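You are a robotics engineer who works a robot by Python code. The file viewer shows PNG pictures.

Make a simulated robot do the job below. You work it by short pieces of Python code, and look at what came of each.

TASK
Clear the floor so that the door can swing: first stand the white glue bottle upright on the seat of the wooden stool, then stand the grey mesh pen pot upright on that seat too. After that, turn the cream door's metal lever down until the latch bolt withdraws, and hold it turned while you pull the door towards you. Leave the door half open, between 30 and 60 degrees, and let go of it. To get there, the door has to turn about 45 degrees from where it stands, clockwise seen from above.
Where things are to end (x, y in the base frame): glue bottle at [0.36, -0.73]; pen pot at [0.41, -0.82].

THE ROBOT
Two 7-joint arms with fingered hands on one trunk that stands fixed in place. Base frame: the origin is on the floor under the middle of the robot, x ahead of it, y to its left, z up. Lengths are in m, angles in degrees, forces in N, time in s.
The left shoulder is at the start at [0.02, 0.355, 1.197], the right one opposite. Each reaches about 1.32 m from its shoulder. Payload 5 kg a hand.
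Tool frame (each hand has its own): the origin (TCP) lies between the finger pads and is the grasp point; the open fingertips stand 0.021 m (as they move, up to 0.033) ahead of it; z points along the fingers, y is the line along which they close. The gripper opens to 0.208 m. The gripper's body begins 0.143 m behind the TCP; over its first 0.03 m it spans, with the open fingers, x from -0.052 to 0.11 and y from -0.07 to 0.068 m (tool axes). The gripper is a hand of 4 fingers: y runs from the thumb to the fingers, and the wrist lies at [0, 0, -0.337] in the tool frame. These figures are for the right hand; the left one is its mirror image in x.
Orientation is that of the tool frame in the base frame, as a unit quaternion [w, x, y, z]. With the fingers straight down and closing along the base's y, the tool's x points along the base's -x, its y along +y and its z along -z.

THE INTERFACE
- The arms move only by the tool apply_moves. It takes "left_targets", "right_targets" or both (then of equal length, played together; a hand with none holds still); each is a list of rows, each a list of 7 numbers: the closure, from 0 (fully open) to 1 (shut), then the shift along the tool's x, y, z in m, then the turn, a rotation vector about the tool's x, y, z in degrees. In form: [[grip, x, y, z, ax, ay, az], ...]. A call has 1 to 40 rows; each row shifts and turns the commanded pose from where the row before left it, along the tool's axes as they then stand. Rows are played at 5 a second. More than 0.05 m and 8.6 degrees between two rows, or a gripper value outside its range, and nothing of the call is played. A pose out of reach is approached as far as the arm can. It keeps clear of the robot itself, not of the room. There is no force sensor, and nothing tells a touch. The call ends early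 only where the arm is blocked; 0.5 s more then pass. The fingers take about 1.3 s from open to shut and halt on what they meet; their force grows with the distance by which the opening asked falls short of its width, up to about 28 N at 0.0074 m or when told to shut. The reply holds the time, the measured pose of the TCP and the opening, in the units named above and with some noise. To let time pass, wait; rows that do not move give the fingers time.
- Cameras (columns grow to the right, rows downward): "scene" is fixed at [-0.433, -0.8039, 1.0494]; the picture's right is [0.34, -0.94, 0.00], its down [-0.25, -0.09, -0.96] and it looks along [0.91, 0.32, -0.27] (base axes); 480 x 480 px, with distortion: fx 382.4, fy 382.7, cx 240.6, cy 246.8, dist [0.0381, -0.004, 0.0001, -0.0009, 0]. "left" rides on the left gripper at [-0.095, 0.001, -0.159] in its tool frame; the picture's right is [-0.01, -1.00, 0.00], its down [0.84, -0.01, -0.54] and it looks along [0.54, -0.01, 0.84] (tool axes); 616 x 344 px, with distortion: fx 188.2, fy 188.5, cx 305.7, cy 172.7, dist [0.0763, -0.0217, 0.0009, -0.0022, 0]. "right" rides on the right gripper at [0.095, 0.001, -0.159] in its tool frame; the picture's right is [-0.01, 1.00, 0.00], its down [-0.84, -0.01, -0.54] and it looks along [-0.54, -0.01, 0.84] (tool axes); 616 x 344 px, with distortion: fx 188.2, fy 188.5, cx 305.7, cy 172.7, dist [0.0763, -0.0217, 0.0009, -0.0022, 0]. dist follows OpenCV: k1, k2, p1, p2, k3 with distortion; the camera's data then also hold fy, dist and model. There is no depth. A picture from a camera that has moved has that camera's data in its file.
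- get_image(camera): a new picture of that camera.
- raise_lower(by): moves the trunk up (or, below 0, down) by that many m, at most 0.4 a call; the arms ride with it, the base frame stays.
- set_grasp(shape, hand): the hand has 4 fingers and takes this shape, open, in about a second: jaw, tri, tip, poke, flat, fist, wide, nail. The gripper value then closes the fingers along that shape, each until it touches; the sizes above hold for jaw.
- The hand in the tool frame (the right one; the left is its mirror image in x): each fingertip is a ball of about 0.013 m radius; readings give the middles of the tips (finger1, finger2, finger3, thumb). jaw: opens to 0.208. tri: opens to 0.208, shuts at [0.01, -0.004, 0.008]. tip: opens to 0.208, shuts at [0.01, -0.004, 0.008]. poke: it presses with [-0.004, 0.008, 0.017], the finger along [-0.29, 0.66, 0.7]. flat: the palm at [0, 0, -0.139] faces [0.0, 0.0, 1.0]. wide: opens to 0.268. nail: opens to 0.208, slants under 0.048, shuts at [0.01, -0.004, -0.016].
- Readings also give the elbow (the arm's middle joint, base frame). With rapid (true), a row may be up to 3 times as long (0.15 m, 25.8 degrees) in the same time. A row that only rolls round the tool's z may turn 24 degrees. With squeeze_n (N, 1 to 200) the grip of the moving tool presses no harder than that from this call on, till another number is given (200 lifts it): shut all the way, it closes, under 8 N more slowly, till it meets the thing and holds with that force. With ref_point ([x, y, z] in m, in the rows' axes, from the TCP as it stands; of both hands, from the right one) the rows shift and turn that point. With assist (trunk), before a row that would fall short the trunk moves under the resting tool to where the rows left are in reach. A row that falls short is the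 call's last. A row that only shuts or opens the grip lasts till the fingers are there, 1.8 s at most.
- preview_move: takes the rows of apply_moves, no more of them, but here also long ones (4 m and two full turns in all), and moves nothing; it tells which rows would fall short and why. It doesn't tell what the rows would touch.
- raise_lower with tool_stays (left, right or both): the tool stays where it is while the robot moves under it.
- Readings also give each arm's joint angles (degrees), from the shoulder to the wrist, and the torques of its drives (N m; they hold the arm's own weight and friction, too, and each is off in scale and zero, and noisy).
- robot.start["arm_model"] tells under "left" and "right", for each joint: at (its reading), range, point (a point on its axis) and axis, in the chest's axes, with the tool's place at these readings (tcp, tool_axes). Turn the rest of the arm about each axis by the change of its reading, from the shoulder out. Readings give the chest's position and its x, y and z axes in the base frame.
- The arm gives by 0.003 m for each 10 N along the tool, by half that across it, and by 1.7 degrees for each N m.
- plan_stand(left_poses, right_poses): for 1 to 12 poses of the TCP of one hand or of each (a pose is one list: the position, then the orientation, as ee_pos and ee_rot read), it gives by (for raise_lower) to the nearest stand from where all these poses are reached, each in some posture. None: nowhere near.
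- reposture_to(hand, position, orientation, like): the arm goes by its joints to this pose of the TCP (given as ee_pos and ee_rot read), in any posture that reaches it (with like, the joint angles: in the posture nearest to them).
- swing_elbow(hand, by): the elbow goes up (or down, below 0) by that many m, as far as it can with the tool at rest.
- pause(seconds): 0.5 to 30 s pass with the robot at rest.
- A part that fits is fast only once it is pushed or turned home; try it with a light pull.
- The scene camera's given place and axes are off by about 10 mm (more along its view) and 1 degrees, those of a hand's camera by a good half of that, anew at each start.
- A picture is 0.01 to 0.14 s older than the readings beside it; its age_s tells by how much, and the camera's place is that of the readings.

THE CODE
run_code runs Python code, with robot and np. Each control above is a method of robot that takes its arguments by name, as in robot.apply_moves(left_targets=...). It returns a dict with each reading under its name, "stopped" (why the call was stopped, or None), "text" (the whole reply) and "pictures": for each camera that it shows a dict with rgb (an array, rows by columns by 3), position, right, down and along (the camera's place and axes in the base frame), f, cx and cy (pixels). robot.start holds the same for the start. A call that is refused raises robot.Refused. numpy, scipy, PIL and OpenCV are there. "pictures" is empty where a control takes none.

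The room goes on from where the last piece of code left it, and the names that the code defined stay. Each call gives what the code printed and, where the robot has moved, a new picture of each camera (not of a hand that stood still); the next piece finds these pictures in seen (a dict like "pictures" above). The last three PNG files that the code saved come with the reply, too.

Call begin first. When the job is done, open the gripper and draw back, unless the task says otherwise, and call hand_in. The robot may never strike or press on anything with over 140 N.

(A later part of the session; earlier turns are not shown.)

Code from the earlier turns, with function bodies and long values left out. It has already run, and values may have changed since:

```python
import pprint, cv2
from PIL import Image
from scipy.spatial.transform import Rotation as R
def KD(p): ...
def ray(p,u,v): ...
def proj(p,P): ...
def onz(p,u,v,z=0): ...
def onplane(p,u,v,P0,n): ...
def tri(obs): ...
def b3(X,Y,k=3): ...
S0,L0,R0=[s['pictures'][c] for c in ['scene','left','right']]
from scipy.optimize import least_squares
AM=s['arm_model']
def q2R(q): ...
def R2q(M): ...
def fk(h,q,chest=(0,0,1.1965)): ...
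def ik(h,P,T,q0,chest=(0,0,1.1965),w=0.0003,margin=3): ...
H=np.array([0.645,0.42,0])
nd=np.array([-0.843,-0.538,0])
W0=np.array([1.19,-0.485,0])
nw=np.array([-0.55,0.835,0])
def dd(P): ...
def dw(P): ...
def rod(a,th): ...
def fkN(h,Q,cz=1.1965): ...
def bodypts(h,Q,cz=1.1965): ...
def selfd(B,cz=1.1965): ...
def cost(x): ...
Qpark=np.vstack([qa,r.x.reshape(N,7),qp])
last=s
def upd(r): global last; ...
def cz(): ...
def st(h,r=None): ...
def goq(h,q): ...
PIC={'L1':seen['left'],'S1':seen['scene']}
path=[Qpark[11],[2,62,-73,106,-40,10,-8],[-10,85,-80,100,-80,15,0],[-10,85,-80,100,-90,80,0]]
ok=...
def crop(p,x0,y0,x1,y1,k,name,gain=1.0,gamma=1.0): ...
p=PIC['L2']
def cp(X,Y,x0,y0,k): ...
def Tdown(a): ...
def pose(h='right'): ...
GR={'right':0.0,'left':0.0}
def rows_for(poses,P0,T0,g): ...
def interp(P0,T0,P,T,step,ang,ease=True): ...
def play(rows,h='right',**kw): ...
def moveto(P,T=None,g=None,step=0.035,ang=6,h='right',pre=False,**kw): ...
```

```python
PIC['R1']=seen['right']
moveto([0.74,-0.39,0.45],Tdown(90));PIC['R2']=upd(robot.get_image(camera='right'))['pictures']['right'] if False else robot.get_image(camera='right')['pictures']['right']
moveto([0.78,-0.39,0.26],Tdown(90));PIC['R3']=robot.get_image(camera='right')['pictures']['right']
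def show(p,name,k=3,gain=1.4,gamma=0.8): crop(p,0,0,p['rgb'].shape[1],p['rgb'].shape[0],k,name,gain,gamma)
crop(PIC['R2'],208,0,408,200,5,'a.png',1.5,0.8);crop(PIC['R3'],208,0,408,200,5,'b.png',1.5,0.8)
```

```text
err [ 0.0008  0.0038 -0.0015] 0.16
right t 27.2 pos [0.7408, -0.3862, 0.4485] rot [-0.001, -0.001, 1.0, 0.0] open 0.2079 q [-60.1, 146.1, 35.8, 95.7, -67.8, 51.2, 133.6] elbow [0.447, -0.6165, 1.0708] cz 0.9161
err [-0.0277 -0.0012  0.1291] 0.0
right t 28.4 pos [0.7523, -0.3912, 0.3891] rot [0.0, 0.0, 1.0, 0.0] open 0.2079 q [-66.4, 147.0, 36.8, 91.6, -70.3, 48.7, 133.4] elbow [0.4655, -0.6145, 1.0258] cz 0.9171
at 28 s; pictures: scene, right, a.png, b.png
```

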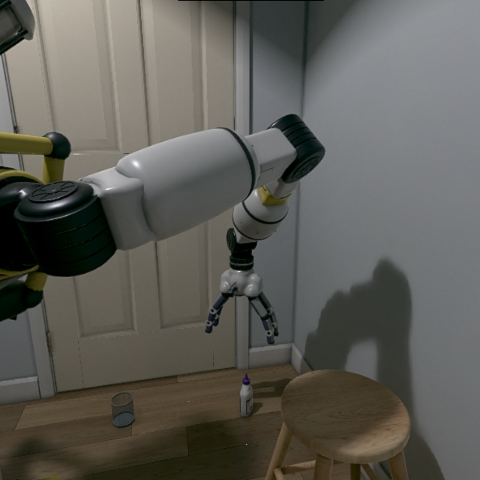

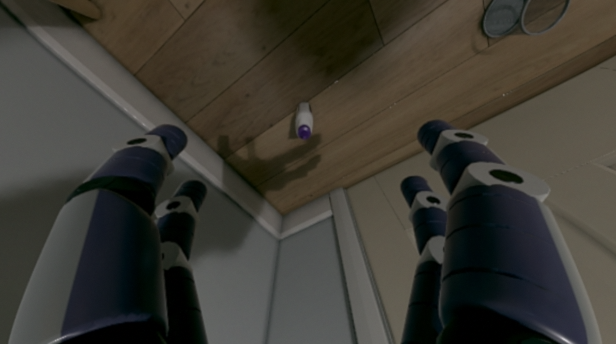

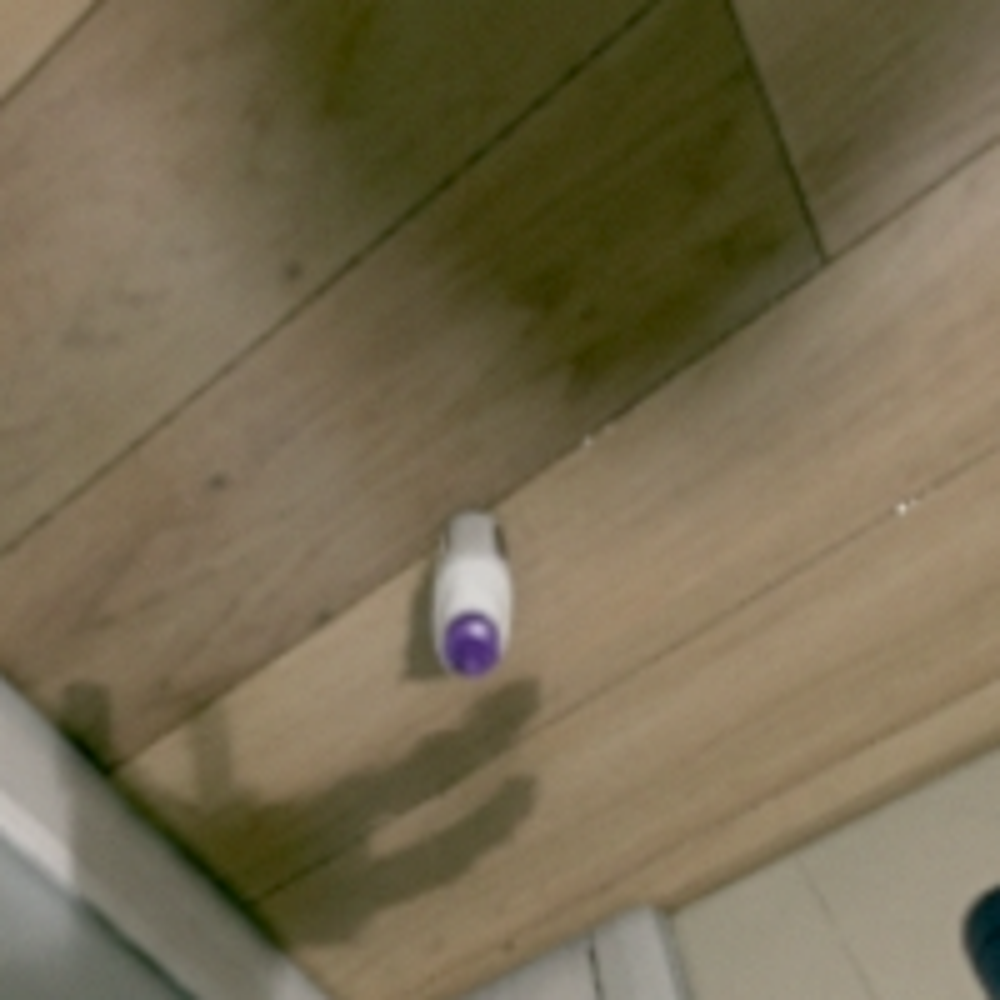

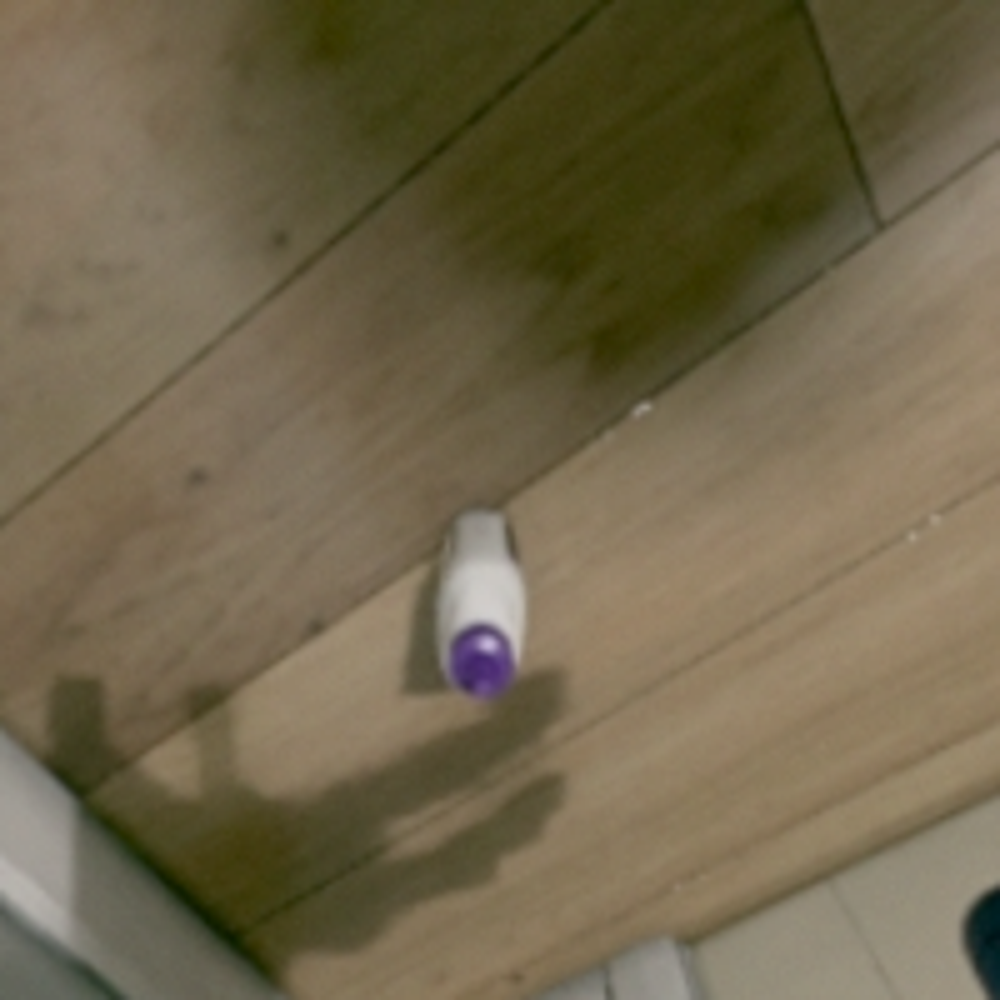

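```python
print(last['text'][:600])
CH=lambda:(0,0,cz())
rng=np.random.default_rng(0)
def sols(h,P,T,n=30,chest=None):
    out=[];rg=np.array(AM[h]['range'])
    for i in range(n):
        q,e=ik(h,np.array(P),T,rng.uniform(rg[:,0],rg[:,1]),chest or CH(),w=1e-5)
        if e<1e-3: out.append((np.minimum(q-rg[:,0],rg[:,1]-q).min(),q,fk(h,q,chest or CH())[2][3]))
    return sorted(out,key=lambda x:-x[0])
for P,a in [([0.785,-0.39,0.09],90),([0.36,-0.73,0.55],70),([0.605,0.05,0.05],60),([0.41,-0.82,0.51],32)]:
    print(P)
    for m,q,e in sols('right',P,Tdown(a))[:7]: print('  ',round(m),q.round(0),e.round(2))
```

```text
time: 28.4
left_ee_pos: [-0.3188, 0.7543, 0.3154]
left_ee_rot: [-0.525, -0.482, 0.591, 0.378]
left_opening: 0.2079
left_shape: jaw
left_fingertips: [[-0.0289, 0.117, 0.0081], [0.0289, 0.1172, 0.0085], [0.0287, -0.1171, 0.0076], [-0.0294, -0.1176, 0.0086]]
left_joint angles: [-15.4, 84.8, -71.4, 100.0, -91.1, 78.7, -0.1]
left_joint torques: [-4.25, 47.09, -0.96, 6.54, 1.41, 4.3, 0.61]
left_elbow: [0.0236, 0.859, 0.834]
right_ee_pos: [0.7523, -0.3912, 0.3891]
right_ee_rot: [0.0, 0.0, 1.0, 0.0]
right_opening: 0.2079
right_shape: jaw
right_fingertips: [[0.029, 0.1158, 0.0093], [-0.0292, 0.1153, 0.
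[0.785, -0.39, 0.09]
   44 [ 46.  25. -62.  53.  55. -71. -66.] [ 0.37 -0.54  0.6 ]
   36 [ 38.  19. -39.  53.  36. -79. -73.] [ 0.34 -0.5   0.55]
   34 [ 35.  15. -29.  53.  28. -81. -77.] [ 0.33 -0.47  0.53]
   32 [ 33.  11. -19.  53.  20. -83. -82.] [ 0.32 -0.44  0.52]
   27 [  40.   22.  -47.   53. -137.   76.  110.] [ 0.35 -0.52  0.56]
   26 [  40.   21.  -46.   53. -138.   77.  109.] [ 0.35 -0.51  0.56]
   22 [  38.   20.  -41.   53. -142.   78.  107.] [ 0.34 -0.5   0.55]
[0.36, -0.73, 0.55]
   17 [ 96. 107. -98. 127. -93.  89. 130.] [-0.1  -0.85  0.9 ]
   17 [ 88. 107. -93. 127. -92.  86. 130.] [-0.09 -0.85  0.92]
   17 [ 35. 113. -53. 127. -84.  67. 129.] [-0.06 -0.84  1.07]
   17 [  7. 127. -40. 127. -72.  46. 124.] [ 0.01 -0.78  1.2 ]
   17 [ 112.  109. -111.  127.   85.  -94.  -51.] [-0.1  -0.85  0.86]
   17 [ 95. 107. -97. 127.  87. -88. -50.] [-0.1  -0.85  0.9 ]
   16 [112.  -7. 111. 127.  82.  63.  -4.] [ 0.5  -0.33  1.1 ]
[0.605, 0.05, 0.05]
   24 [ 44.   1. -82.  60.  46. -73.   2.] [ 0.38 -0.33  0.55]
   24 [ 42.   1. -79.  60.  43. -74.   1.] [ 0.37 -0.33  0.54]
   22 [  59.   -1. -111.   60.   70.  -59.   12.] [ 0.45 -0.31  0.64]
   12 [ 23. -11. -39.  60.   7. -84. -21.] [ 0.24 -0.24  0.47]
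   9 [ 21. -14. -32.  60.  -0. -84. -26.] [ 0.22 -0.21  0.47]
   8 [ 20. -15. -30.  60.  -2. -84. -27.] [ 0.22 -0.21  0.47]
   7 [  70.   -8. -134.   60.  -88.   45. -165.] [ 0.48 -0.26  0.72]
[0.41, -0.82, 0.51]
   32 [ 60. 103. -74. 112.  91. -75. -22.] [-0.04 -0.86  0.97]
   32 [ 43. 105. -61. 112.  94. -71. -23.] [-0.03 -0.86  1.  ]
   32 [ 23. 109. -47. 112.  99. -63. -24.] [-0.01 -0.85  1.06]
   32 [ 24. 109. -48. 112.  99. -63. -23.] [-0.01 -0.85  1.05]
   30 [ 101.  103. -107.  112.   85.  -85.  -23.] [-0.06 -0.86  0.89]
   27 [111.   4. 115. 112.  78.  58.  40.] [ 0.5  -0.42  1.09]
   26 [109.   3. 114. 112.  79.  61.  40.] [ 0.5  -0.42  1.07]
at 28 s; pictures: none, as the robot has not moved
```

```python
ST=np.array([0.356,-0.78,0.455])
def clear(B,c):
    stool=np.hypot(np.maximum(np.linalg.norm(B[...,:2]-ST[:2],axis=-1)-0.2,0),np.maximum(B[...,2]-STOP,0))
    return dict(door=(B-H)@nd,wall=(B-W0)@nw,self=selfd(B,c),floor=B[...,2]-0.2,stool=stool)
STOP=0.455
def planj(h,qa,qb,N=8,m=0.2):
    rg=np.array(AM[h]['range']);c=cz()
    def cost(x):
        Q=np.vstack([qa,x.reshape(N,7),qb]);B=bodypts(h,Q[1:-1],c);p=fkN(h,Q,c)[0]
        return np.r_[np.diff(Q,axis=0).ravel()*0.002,0.2*np.diff(p,axis=0).ravel(),np.concatenate([3*np.minimum(v-m,0).ravel() for v in clear(B,c).values()])]
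    x0=np.clip(np.linspace(qa,qb,N+2)[1:-1],rg[:,0]+5.1,rg[:,1]-5.1).ravel()
    r=least_squares(cost,x0,bounds=(np.tile(rg[:,0]+5,N),np.tile(rg[:,1]-5,N)),max_nfev=150)
    Q=np.vstack([qa,r.x.reshape(N,7),qb])
    for q,b in zip(Q,bodypts(h,Q,c)): print(q.round(0),{k:float(v.min().round(2)) for k,v in clear(b,c).items()},'el',b[0].round(2),'tcp',b[4].round(2))
    return Q
qb,e=ik('right',np.array([0.72,-0.39,0.48]),Tdown(90),[70,40,-80,95,75,-60,-60],CH());print(qb,e)
Q=planj('right',np.array(last['right_joint angles']),qb)
```

```text
[ 77.6104  48.6052 -84.0709  96.6169  81.4941 -87.5698 -42.223 ] 1.9067710008579496e-07
[-66. 147.  37.  92. -70.  49. 133.] {'door': 0.26, 'wall': 0.21, 'self': 0.41, 'floor': 0.25, 'stool': 0.3} el [ 0.43 -0.61  1.07] tcp [ 0.77 -0.39  0.45]
[-53. 134.  25. 101. -52.  35. 114.] {'door': 0.32, 'wall': 0.2, 'self': 0.4, 'floor': 0.28, 'stool': 0.24} el [ 0.33 -0.71  1.11] tcp [ 0.73 -0.44  0.52]
[-39. 120.  12. 110. -34.  22.  95.] {'door': 0.37, 'wall': 0.2, 'self': 0.4, 'floor': 0.3, 'stool': 0.21} el [ 0.21 -0.79  1.1 ] tcp [ 0.7  -0.47  0.57]
[-24. 106.  -2. 117. -17.   9.  76.] {'door': 0.4, 'wall': 0.2, 'self': 0.38, 'floor': 0.32, 'stool': 0.2} el [ 0.11 -0.85  1.03] tcp [ 0.7 -0.5  0.6]
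[ -8.  92. -17. 121.   1.  -5.  56.] {'door': 0.4, 'wall': 0.2, 'self': 0.36, 'floor': 0.3, 'stool': 0.2} el [ 0.06 -0.86  0.92] tcp [ 0.71 -0.51  0.6 ]
[  9.  81. -31. 122.  18. -20.  37.] {'door': 0.37, 'wall': 0.2, 'self': 0.36, 'floor': 0.26, 'stool': 0.21} el [ 0.07 -0.86  0.83] tcp [ 0.74 -0.51  0.56]
[ 27.  73. -44. 119.  34. -37.  17.] {'door': 0.31, 'wall': 0.2, 'self': 0.37, 'floor': 0.23, 'stool': 0.23} el [ 0.12 -0.83  0.77] tcp [ 0.77 -0.49  0.51]
[ 45.  66. -56. 113.  51. -54.  -3.] {'door': 0.27, 'wall': 0.21, 'self': 0.39, 'floor': 0.22, 'stool': 0.24} el [ 0.2  -0.81  0.76] tcp [ 0.78 -0.45  0.48]
[ 62.  58. -70. 106.  66. -71. -22.] {'door': 0.26, 'wall': 0.22, 'self': 0.4, 'floor': 0.24, 'stool': 0.25} el [ 0.29 -0.77  0.79] tcp [ 0.76 -0.42  0.47]
[ 78.  49. -84.  97.  81. -88. -42.] {'door': 0.31, 'wall': 0.24, 'self': 0.4, 'floor': 0.28, 'stool': 0.25} el [ 0.38 -0.71  0.84] tcp [ 0.72 -0.39  0.48]
at 28 s; pictures: none, as the robot has not moved
```

```python
print(last['chest position'],last['chest axes'],last['trunk travel left (down, up)'])
fk0,fkN0=fk,fkN
def chestT(): return np.array(last['chest position']),R.from_matrix(np.array(last['chest axes']).T).as_matrix()
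def fk(h,q,chest=None):
    c,A=chestT();p,T,pts=fk0(h,q,(0,0,0));return A@p+c,A@T,pts@A.T+c
def fkN(h,Q,cz_=None):
    c,A=chestT();p,T,pts=fkN0(h,Q,0.);return p@A.T+c,A@T,pts@A.T+c
print(fk('right',last['right_joint angles'])[0],last['right_ee_pos'],fk('left',last['left_joint angles'])[0],last['left_ee_pos'])
qb,e=ik('right',np.array([0.72,-0.39,0.48]),Tdown(90),[70,40,-80,95,75,-60,-60],CH());print(qb,e)
Q=planj('right',np.array(last['right_joint angles']),qb)
```

```text
[0.0218, 0.0, 0.9171] [[0.9965, 0.0, -0.0835], [0.0, 1.0, 0.0002], [0.0835, -0.0002, 0.9965]] [-0.295, 0.326]
[ 0.7533 -0.3902  0.3906] [0.7523, -0.3912, 0.3891] [-0.318   0.754   0.3153] [-0.3188, 0.7543, 0.3154]
[ 80.7214  50.2419 -82.105  100.2168  80.654  -88.6679 -40.5271] 2.125742469847881e-07
[-66. 147.  37.  92. -70.  49. 133.] {'door': 0.28, 'wall': 0.22, 'self': 0.42, 'floor': 0.19, 'stool': 0.28} el [ 0.47 -0.61  1.03] tcp [ 0.75 -0.39  0.39]
[-53. 134.  25. 101. -52.  35. 114.] {'door': 0.33, 'wall': 0.2, 'self': 0.42, 'floor': 0.23, 'stool': 0.23} el [ 0.37 -0.71  1.08] tcp [ 0.73 -0.44  0.46]
[-39. 121.  12. 110. -35.  22.  95.] {'door': 0.36, 'wall': 0.2, 'self': 0.41, 'floor': 0.26, 'stool': 0.2} el [ 0.25 -0.79  1.08] tcp [ 0.71 -0.47  0.53]
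[-23. 107.  -1. 117. -17.   8.  76.] {'door': 0.38, 'wall': 0.2, 'self': 0.39, 'floor': 0.29, 'stool': 0.2} el [ 0.14 -0.84  1.03] tcp [ 0.71 -0.49  0.57]
[ -7.  93. -16. 122.  -0.  -5.  57.] {'door': 0.39, 'wall': 0.2, 'self': 0.37, 'floor': 0.27, 'stool': 0.2} el [ 0.08 -0.86  0.93] tcp [ 0.71 -0.51  0.57]
[ 10.  82. -30. 123.  17. -21.  37.] {'door': 0.36, 'wall': 0.2, 'self': 0.36, 'floor': 0.24, 'stool': 0.21} el [ 0.08 -0.86  0.83] tcp [ 0.74 -0.5   0.54]
[ 28.  74. -42. 121.  34. -37.  18.] {'door': 0.31, 'wall': 0.2, 'self': 0.38, 'floor': 0.21, 'stool': 0.23} el [ 0.13 -0.84  0.78] tcp [ 0.77 -0.48  0.5 ]
[ 47.  67. -55. 116.  50. -55.  -2.] {'door': 0.27, 'wall': 0.21, 'self': 0.4, 'floor': 0.21, 'stool': 0.24} el [ 0.21 -0.81  0.76] tcp [ 0.78 -0.45  0.47]
[ 65.  59. -68. 109.  65. -72. -21.] {'door': 0.26, 'wall': 0.22, 'self': 0.41, 'floor': 0.23, 'stool': 0.25} el [ 0.3  -0.78  0.78] tcp [ 0.76 -0.42  0.46]
[ 81.  50. -82. 100.  81. -89. -41.] {'door': 0.31, 'wall': 0.24, 'self': 0.42, 'floor': 0.28, 'stool': 0.25} el [ 0.39 -0.72  0.83] tcp [ 0.72 -0.39  0.48]
at 28 s; pictures: none, as the robot has not moved
```

```python
for i in [2,5,7,9]:
    goq('right',Q[i]);st('right')
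    if np.abs(np.array(last['right_joint angles'])-Q[i]).max()>25: print('differs');break
```

```text
right t 31.0 pos [0.7091, -0.4696, 0.5238] rot [0.159, 0.091, 0.944, 0.276] open 0.2079 q [-38.6, 121.5, 11.6, 109.3, -32.6, 21.2, 93.4] elbow [0.2539, -0.7878, 1.0913] cz 0.9185
right t 35.1 pos [0.7388, -0.5041, 0.5426] rot [0.376, 0.348, 0.779, 0.362] open 0.2079 q [8.6, 82.2, -27.6, 123.3, 18.0, -20.8, 36.5] elbow [0.0799, -0.8567, 0.8306] cz 0.915
right t 38.1 pos [0.7756, -0.4514, 0.4691] rot [0.271, 0.306, 0.892, 0.194] open 0.2079 q [45.0, 66.4, -52.9, 116.0, 49.3, -55.0, -2.0] elbow [0.2054, -0.8107, 0.7518] cz 0.9146
right t 41.1 pos [0.7184, -0.3897, 0.4772] rot [0.002, -0.003, 1.0, 0.001] open 0.2079 q [80.7, 50.4, -82.5, 100.4, 80.5, -88.1, -40.5] elbow [0.3852, -0.726, 0.8348] cz 0.9169
at 41 s; pictures: scene, right
```

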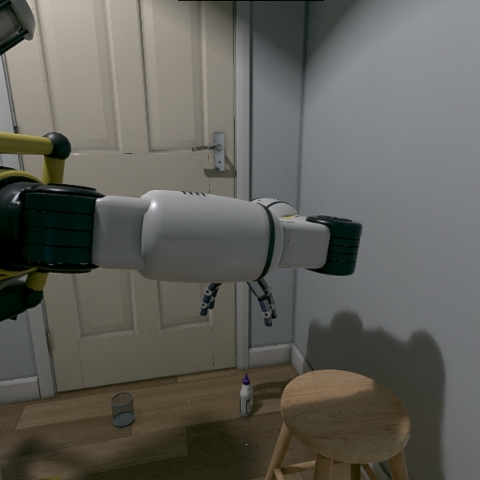

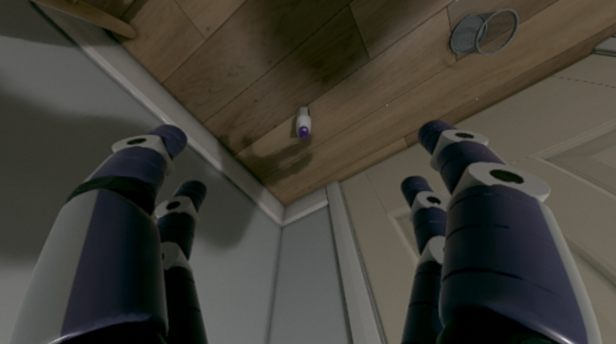

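```python
PIC['R4']=seen['right']
def snap(n,c='right'):
    PIC[n]=robot.get_image(camera=c)['pictures'][c];return PIC[n]
moveto([0.855,-0.39,0.27],Tdown(90));snap('R5')
moveto([0.785,-0.39,0.23],Tdown(90));snap('R6')
crop(PIC['R5'],248,0,368,120,8,'a.png',1.3,0.8);crop(PIC['R6'],238,50,378,190,7,'b.png',1.3,0.8)
```

```text
err [ 0.0014 -0.0008 -0.0013] 0.63
right t 43.8 pos [0.8564, -0.3908, 0.2687] rot [-0.005, 0.002, 1.0, -0.001] open 0.2079 q [72.3, 32.3, -86.4, 62.7, 77.0, -74.4, -57.9] elbow [0.4579, -0.5957, 0.744] cz 0.9165
err [-0.0021 -0.0005 -0.0004] 0.43
right t 45.4 pos [0.7829, -0.3905, 0.2296] rot [0.003, 0.002, 1.0, -0.001] open 0.2079 q [68.4, 38.7, -88.2, 76.0, 72.7, -70.7, -49.9] elbow [0.4177, -0.6449, 0.7288] cz 0.917
at 45 s; pictures: scene, right, a.png, b.png
```

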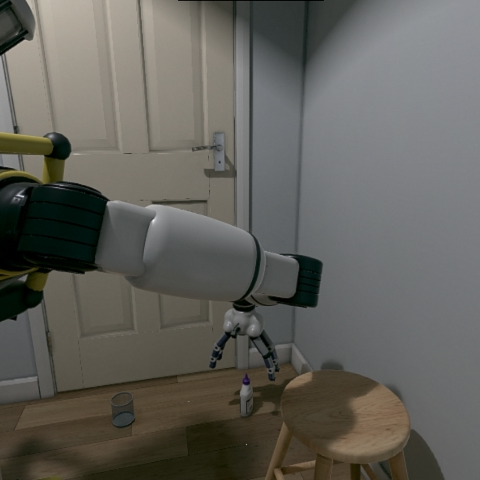

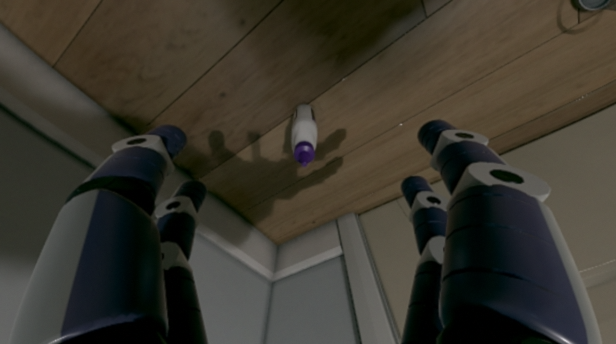

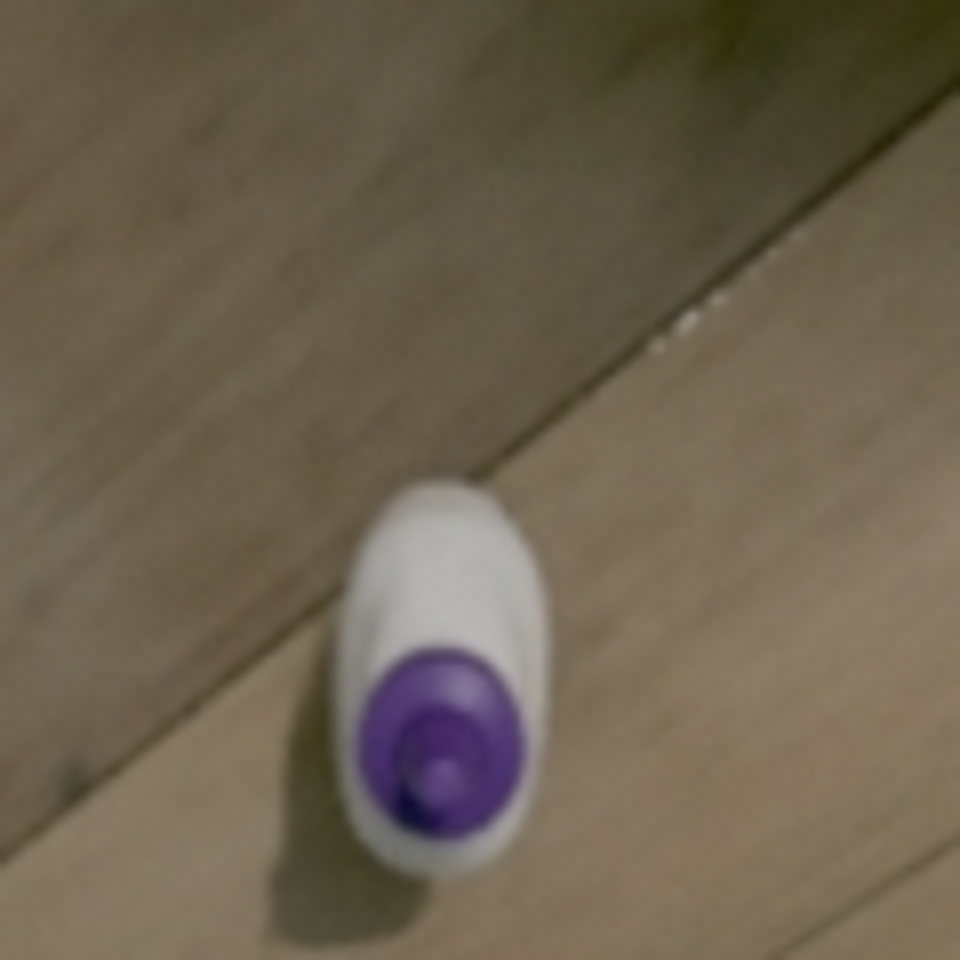

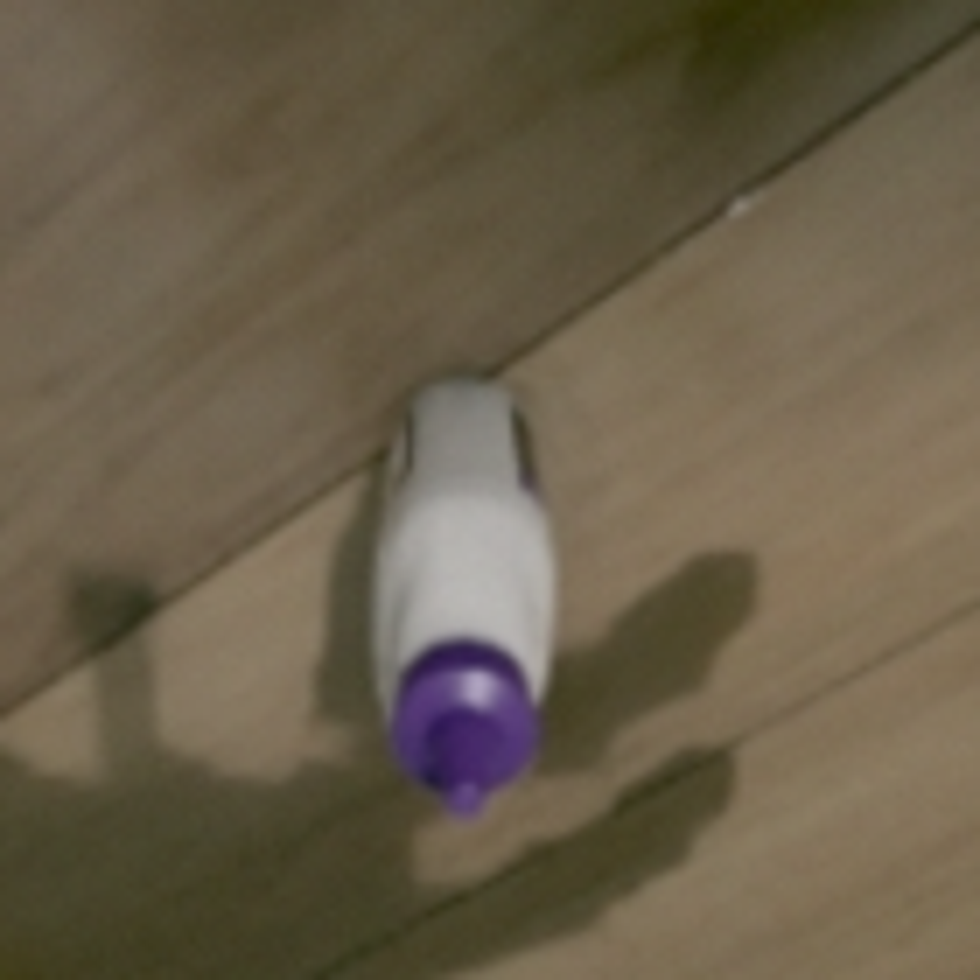

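```python
a5=lambda X,Y:(PIC['R5'],*cp(X,Y,248,0,8));a6=lambda X,Y:(PIC['R6'],*cp(X,Y,238,50,7))
print(tri([a5(438,785),a6(463,800)]))
print(tri([a5(438,785),a6(463,800),(S0,*b3(739,1122))]))
print(tri([a5(441,745),a6(464,722)]))
for X,Y in [(333,680),(552,650),(445,505),(440,878)]: print(onz(*a5(X,Y),0.10))
print('base near',onz(*a6(462,375)))
for X,Y in [(375,600),(555,590)]: print(onz(*a6(X,Y),0.10))
crop(S0,226,366,266,426,16,'a.png',1.6,0.8)
print(proj(S0,[[0.79,-0.392,z] for z in [0,0.05,0.1,0.15,0.18]]))
```

```text
(array([ 0.8097, -0.3941,  0.1777]), array([0.0001, 0.0001]))
(array([ 0.8101, -0.3909,  0.1706]), array([0.0034, 0.0047, 0.0078]))
(array([ 0.8088, -0.3941,  0.1479]), array([0.0002, 0.0002]))
[ 0.8046 -0.4159  0.1   ]
[ 0.8002 -0.3726  0.1   ]
[ 0.776  -0.3928  0.1   ]
[ 0.8424 -0.396   0.1   ]
base near [ 0.7758 -0.3954  0.    ]
[ 0.8017 -0.415   0.1   ]
[ 0.7999 -0.3737  0.1   ]
[[246.3301 413.9519]
 [246.3849 403.041 ]
 [246.4404 391.9605]
 [246.4965 380.7046]
 [246.5306 373.8645]]
at 45 s; pictures: a.png
```

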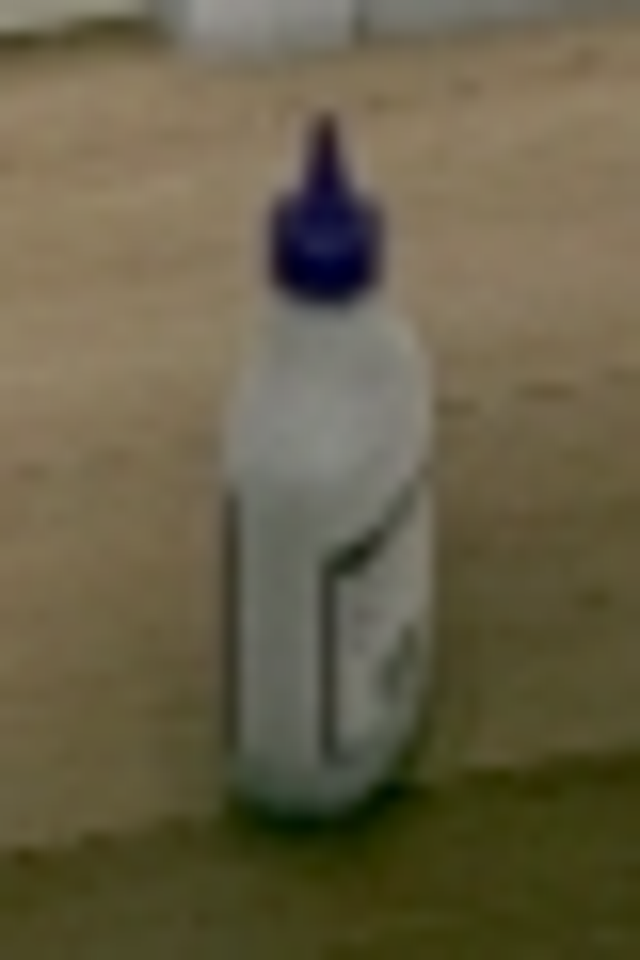

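```python
def snap(n,c='right'):
    r=robot.get_image(camera=c);PIC[n]=r['pictures'][c]
    if c in('right','left'): PIC[n]['tool']=(np.array(r.get(c+'_ee_pos',last[c+'_ee_pos'])),q2R(r.get(c+'_ee_rot',last[c+'_ee_rot'])))
    return PIC[n]
moveto([0.805,-0.394,0.235],Tdown(150),ang=8);upd(robot.pause(seconds=0.5));snap('R7')
moveto([0.805,-0.394,0.235],Tdown(20),ang=8);upd(robot.pause(seconds=0.5));snap('R8')
moveto([0.805,-0.394,0.235],Tdown(88),ang=8);upd(robot.pause(seconds=0.5));snap('R9')
for n,f in [('R7','a'),('R8','b'),('R9','c')]: crop(PIC[n],238,50,378,190,7,f+'.png',1.3,0.8)
```

```text
err [0.     0.0009 0.0003] 0.15
right t 48.0 pos [0.805, -0.3931, 0.2353] rot [-0.001, -0.501, 0.866, 0.0] open 0.2079 q [71.1, 36.8, -91.0, 71.7, 76.1, -70.0, -112.7] elbow [0.433, -0.6312, 0.7403] cz 0.9179
err [-0.0002 -0.001   0.0012] 0.35
right t 52.8 pos [0.8048, -0.395, 0.2362] rot [-0.003, 0.573, 0.819, 0.0] open 0.2079 q [66.4, 36.7, -82.4, 71.6, 71.4, -74.0, 15.9] elbow [0.4204, -0.6283, 0.7132] cz 0.9177
err [-0.0007  0.0008 -0.0017] 0.42
right t 56.1 pos [0.8043, -0.3932, 0.2333] rot [0.002, 0.017, 1.0, 0.003] open 0.2079 q [69.0, 37.0, -87.4, 71.6, 74.2, -71.2, -51.2] elbow [0.4292, -0.6346, 0.7295] cz 0.9178
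at 57 s; pictures: scene, right, a.png, b.png, c.png
```

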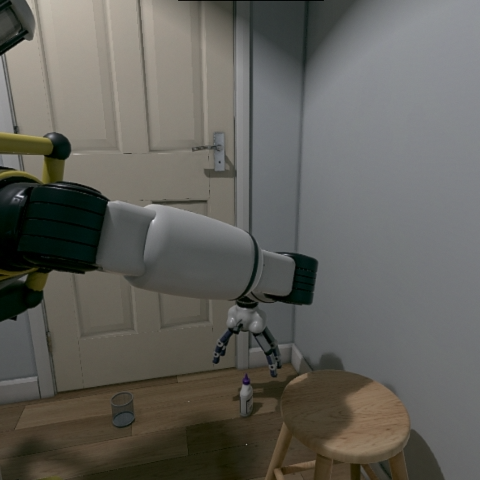

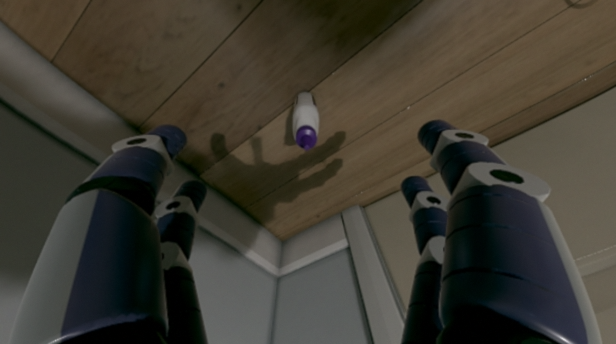

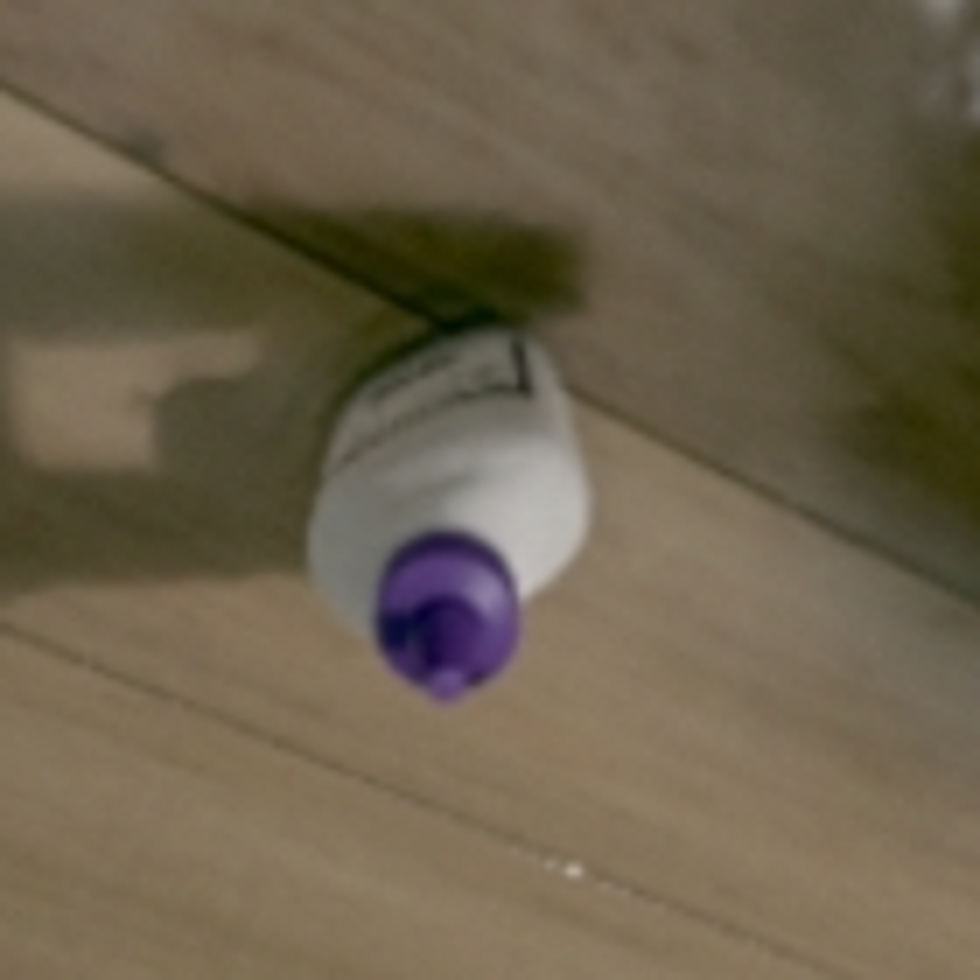

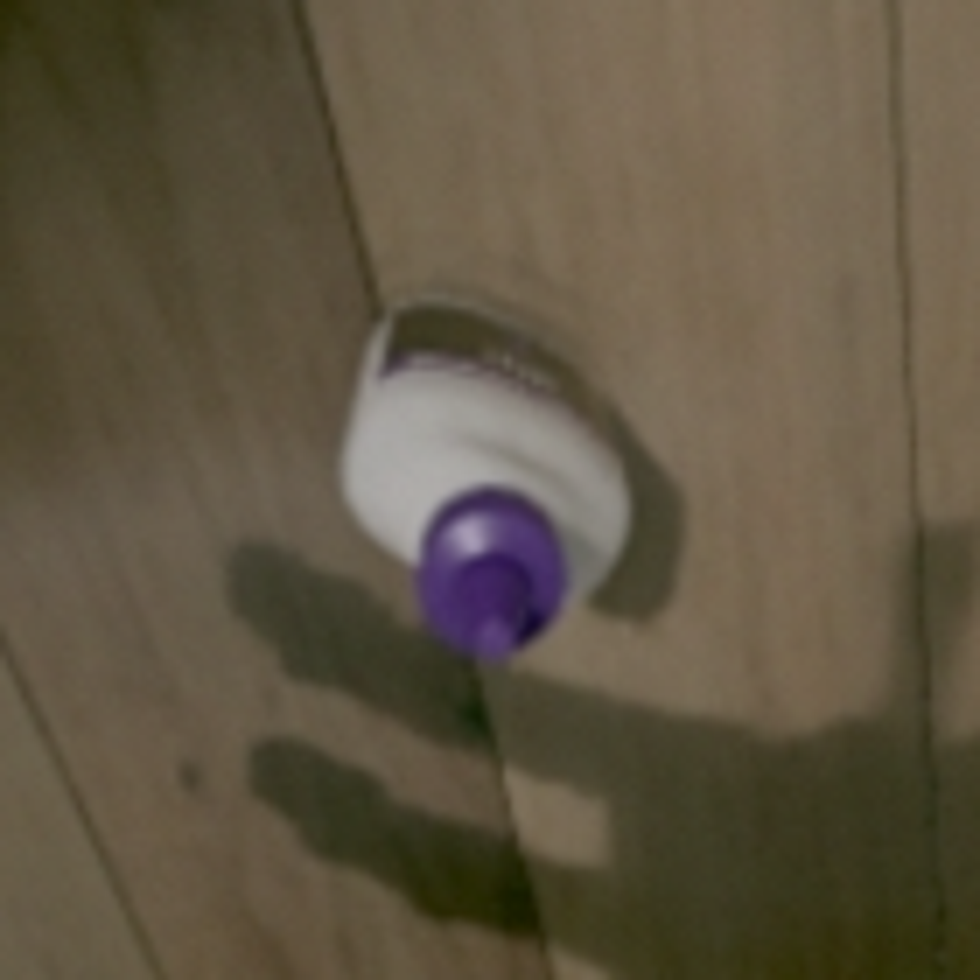

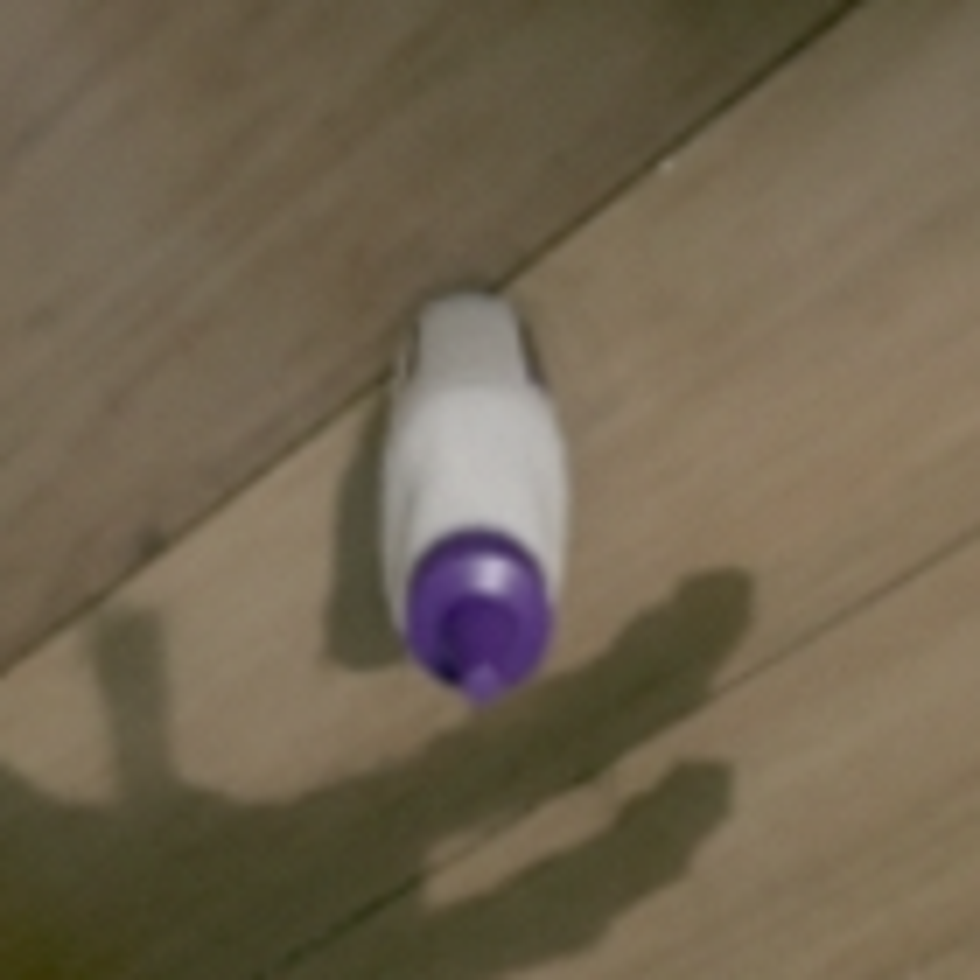

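```python
def corr(p,x):
    A=np.stack([p['right'],p['down'],p['along']],1);q=dict(p)
    q['position']=np.array(p['position'])+A@x[:3];A=A@R.from_rotvec(x[3:6]).as_matrix()
    q['right'],q['down'],q['along']=A.T;return q
def floorimg(p,x0=0.45,y0=-0.75,n=350,res=0.002):
    X,Y=np.meshgrid(x0+res*np.arange(n),y0+res*np.arange(n))
    P=np.stack([X.ravel(),Y.ravel(),0*X.ravel()],1);uv=proj(p,P).astype(np.float32)
    Qc=P-p['position'];ok=(Qc@p['along']>0.05)&(np.hypot(Qc@p['right'],Qc@p['down'])<1.7*(Qc@p['along']))
    ok&=(uv[:,0]>2)&(uv[:,0]<613)&(uv[:,1]>2)&(uv[:,1]<341)
    ok&=~((uv[:,1]>112)&((uv[:,0]<215)|(uv[:,0]>392)))
    ok&=((P-H)@nd>0.02)&((P-W0)@nw>0.02)&~((np.abs(uv[:,0]-305)<28)&(uv[:,1]>55)&(uv[:,1]<170))
    g=cv2.cvtColor(p['rgb'],cv2.COLOR_RGB2GRAY).astype(np.float32)
    im=np.log(cv2.remap(g,uv[:,0].reshape(n,n),uv[:,1].reshape(n,n),cv2.INTER_CUBIC).clip(3,255))
    im=cv2.GaussianBlur(im,(0,0),1)-cv2.GaussianBlur(im,(0,0),4)
    return im.clip(-.1,.1),ok.reshape(n,n)
names=['R3','R5','R6','R7','R8','R9'];FI={n:floorimg(PIC[n]) for n in names}
M=[];h_=14;sr=8
import itertools
for a,b in itertools.combinations(names,2):
    A,ma=FI[a];B_,mb=FI[b];c=0
    for i in range(h_+sr,350-h_-sr,12):
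        for j in range(h_+sr,350-h_-sr,12):
            if not(ma[i-h_:i+h_+1,j-h_:j+h_+1].all() and mb[i-h_-sr:i+h_+sr+1,j-h_-sr:j+h_+sr+1].all()): continue
            t=A[i-h_:i+h_+1,j-h_:j+h_+1];gy,gx=np.gradient(t);ev=np.linalg.eigvalsh([[np.mean(gx*gx),np.mean(gx*gy)],[np.mean(gx*gy),np.mean(gy*gy)]])
            if ev[0]/ev[1]<0.2: continue
            m=cv2.matchTemplate(B_[i-h_-sr:i+h_+sr+1,j-h_-sr:j+h_+sr+1],t,cv2.TM_CCOEFF_NORMED);k,l=np.unravel_index(m.argmax(),m.shape)
            if m.max()<0.7 or k in(0,2*sr) or l in(0,2*sr): continue
            dk=.5*(m[k-1,l]-m[k+1,l])/(m[k-1,l]-2*m[k,l]+m[k+1,l]);dl=.5*(m[k,l-1]-m[k,l+1])/(m[k,l-1]-2*m[k,l]+m[k,l+1])
            Pa=[0.45+j*.002,-0.75+i*.002,0];Pb=[0.45+(j+l-sr+dl)*.002,-0.75+(i+k-sr+dk)*.002,0]
            M.append((a,proj(PIC[a],Pa)[0],b,proj(PIC[b],Pb)[0]));c+=1
    print(a,b,c,end='; ')
tips=[('R5',cp(438,785,248,0,8))]+[(n,cp(X,Y,238,50,7)) for n,X,Y in [('R6',463,800),('R7',447,685),('R8',495,643),('R9',482,688)]]
def res(x):
    C={n:corr(PIC[n],x) for n in names};o=[]
    for a,ua,b,ub in M: o+=list((onz(C[a],*ua)-onz(C[b],*ub))[:2]/0.003)
    for n,uv in tips: o+=list((proj(C[n],x[6:9])[0]-uv)/0.6)
    return np.r_[o,x[:3]/0.004,x[3:6]/0.01]
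x0=np.r_[np.zeros(6),0.809,-0.394,0.178]
r=least_squares(res,x0,loss='soft_l1',x_scale=0.01);print('\n',r.x,np.degrees(r.x[3:6]),np.median(np.abs(res(x0))),np.median(np.abs(r.fun)),r.fun[-16:])
XC=r.x[:6]
```

```text
R3 R5 20; R3 R6 29; R3 R7 10; R3 R8 9; R3 R9 25; R5 R6 9; R5 R7 5; R5 R8 5; R5 R9 11; R6 R7 7; R6 R8 11; R6 R9 27; R7 R8 5; R7 R9 7; R8 R9 12; 
 [-0.0022 -0.0059  0.0023 -0.0123  0.0175  0.0057  0.8088 -0.3903  0.1733] [-0.7054  1.0046  0.3241] 0.798349966984524 0.40041204933383145 [ 1.5332 -0.3235  2.3213 -0.37   -0.9862 -0.9107 -0.4986  0.8191 -0.106   0.7246 -0.5434 -1.4854  0.5784 -1.2311  1.7533  0.5657]
at 57 s; pictures: none, as the robot has not moved
```

```python
def grip(g,h='right',n=1,**kw):
    g0=GR[h];GR[h]=g
    r=play([[float(g0+(g-g0)*(i+1)/n),0,0,0,0,0,0] for i in range(n)],h,**kw)
    print('open',r[h+'_opening'],'tips',r[h+'_fingertips']);return r
grip(0.5)
moveto([0.809,-0.3915,0.15],Tdown(88.5),step=0.025)
moveto([0.809,-0.3915,0.07],Tdown(88.5),step=0.02)
show(snap('R10'),'a.png',2)
crop(snap('S3','scene'),196,320,296,430,8,'b.png',1.5,0.8)
```

```text
open 0.1036 tips [[0.0291, 0.0647, 0.0086], [-0.0289, 0.0648, 0.0086], [-0.0286, -0.0648, 0.0094], [0.0298, -0.0646, 0.0092]]
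err [ 0.0018 -0.0015  0.0007] 0.16
right t 60.7 pos [0.8108, -0.393, 0.1507] rot [-0.001, 0.013, 1.0, -0.001] open 0.1037 q [64.8, 31.5, -88.2, 60.9, 73.6, -65.9, -56.0] elbow [0.434, -0.5876, 0.6914] cz 0.9178
err [-0.0007  0.0009  0.0002] 0.16
right t 62.7 pos [0.8083, -0.3906, 0.0702] rot [-0.001, 0.013, 1.0, -0.001] open 0.1037 q [60.8, 25.8, -88.5, 49.4, 74.1, -60.4, -61.0] elbow [0.4388, -0.5463, 0.6516] cz 0.9166
at 63 s; pictures: scene, right, a.png, b.png
```

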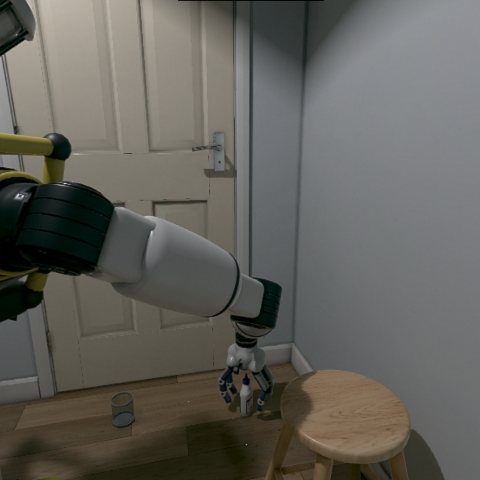

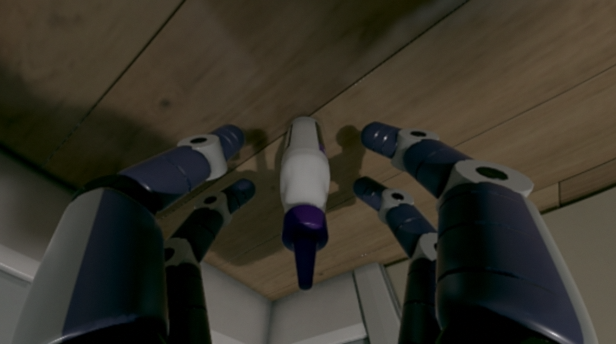

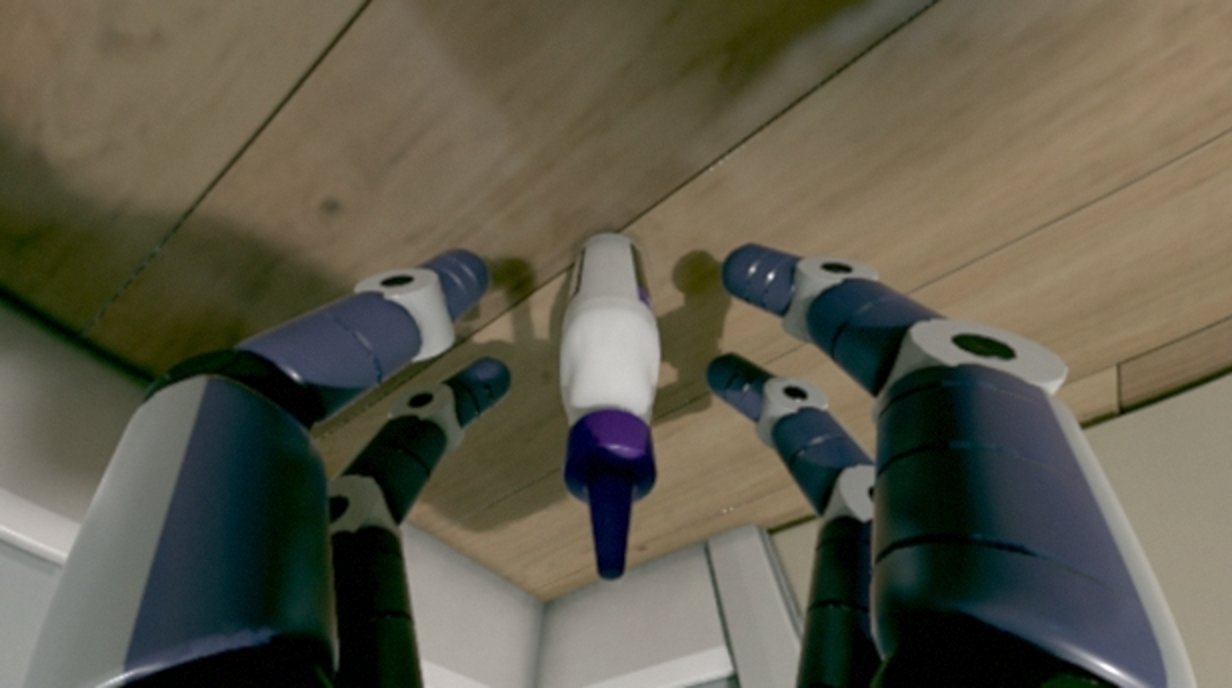

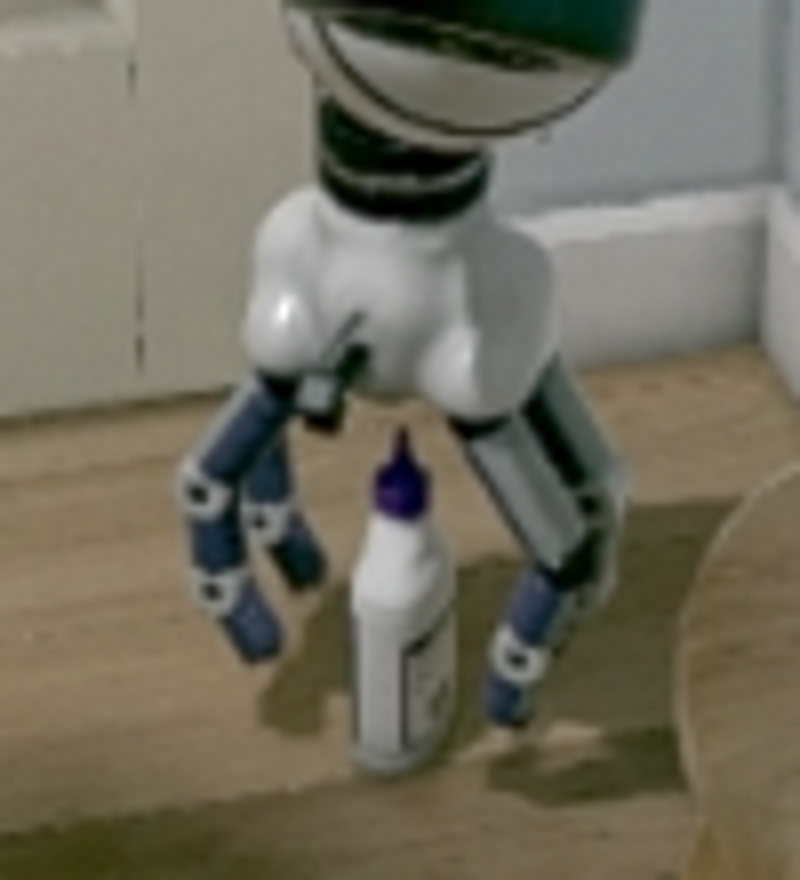

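```python
C=corr(PIC['R10'],XC);P,T=pose()
print(proj(C,[P+T@np.array(t) for t in last['right_fingertips']])*2+.5)
print(proj(PIC['R10'],[P+T@np.array(t) for t in last['right_fingertips']])*2+.5)
print('tip',tri([(corr(PIC[n],XC),*uv) for n,uv in tips]+[(C,*b3(610,568,2))]))
grip(0.72,n=3,squeeze_n=12)
grip(0.82,n=5)
show(snap('R11'),'a.png',2)
```

```text
[[751.4174 275.151 ]
 [731.1964 375.8631]
 [490.479  379.368 ]
 [467.0937 276.6272]]
[[752.5378 268.3059]
 [733.1016 370.1809]
 [494.8573 371.9474]
 [472.5209 269.1748]]
tip (array([ 0.8084, -0.3908,  0.1744]), array([0.0007, 0.0013, 0.0011, 0.0017, 0.0009, 0.0013]))
open 0.056 tips [[0.0295, 0.0413, 0.009], [-0.0288, 0.0415, 0.009], [-0.0292, -0.0415, 0.009], [0.0294, -0.0417, 0.0091]]
open 0.0361 tips [[0.029, 0.0316, 0.0084], [-0.0287, 0.0297, 0.0087], [-0.0292, -0.0311, 0.0081], [0.0297, -0.0311, 0.0094]]
at 67 s; pictures: scene, right, a.png
```

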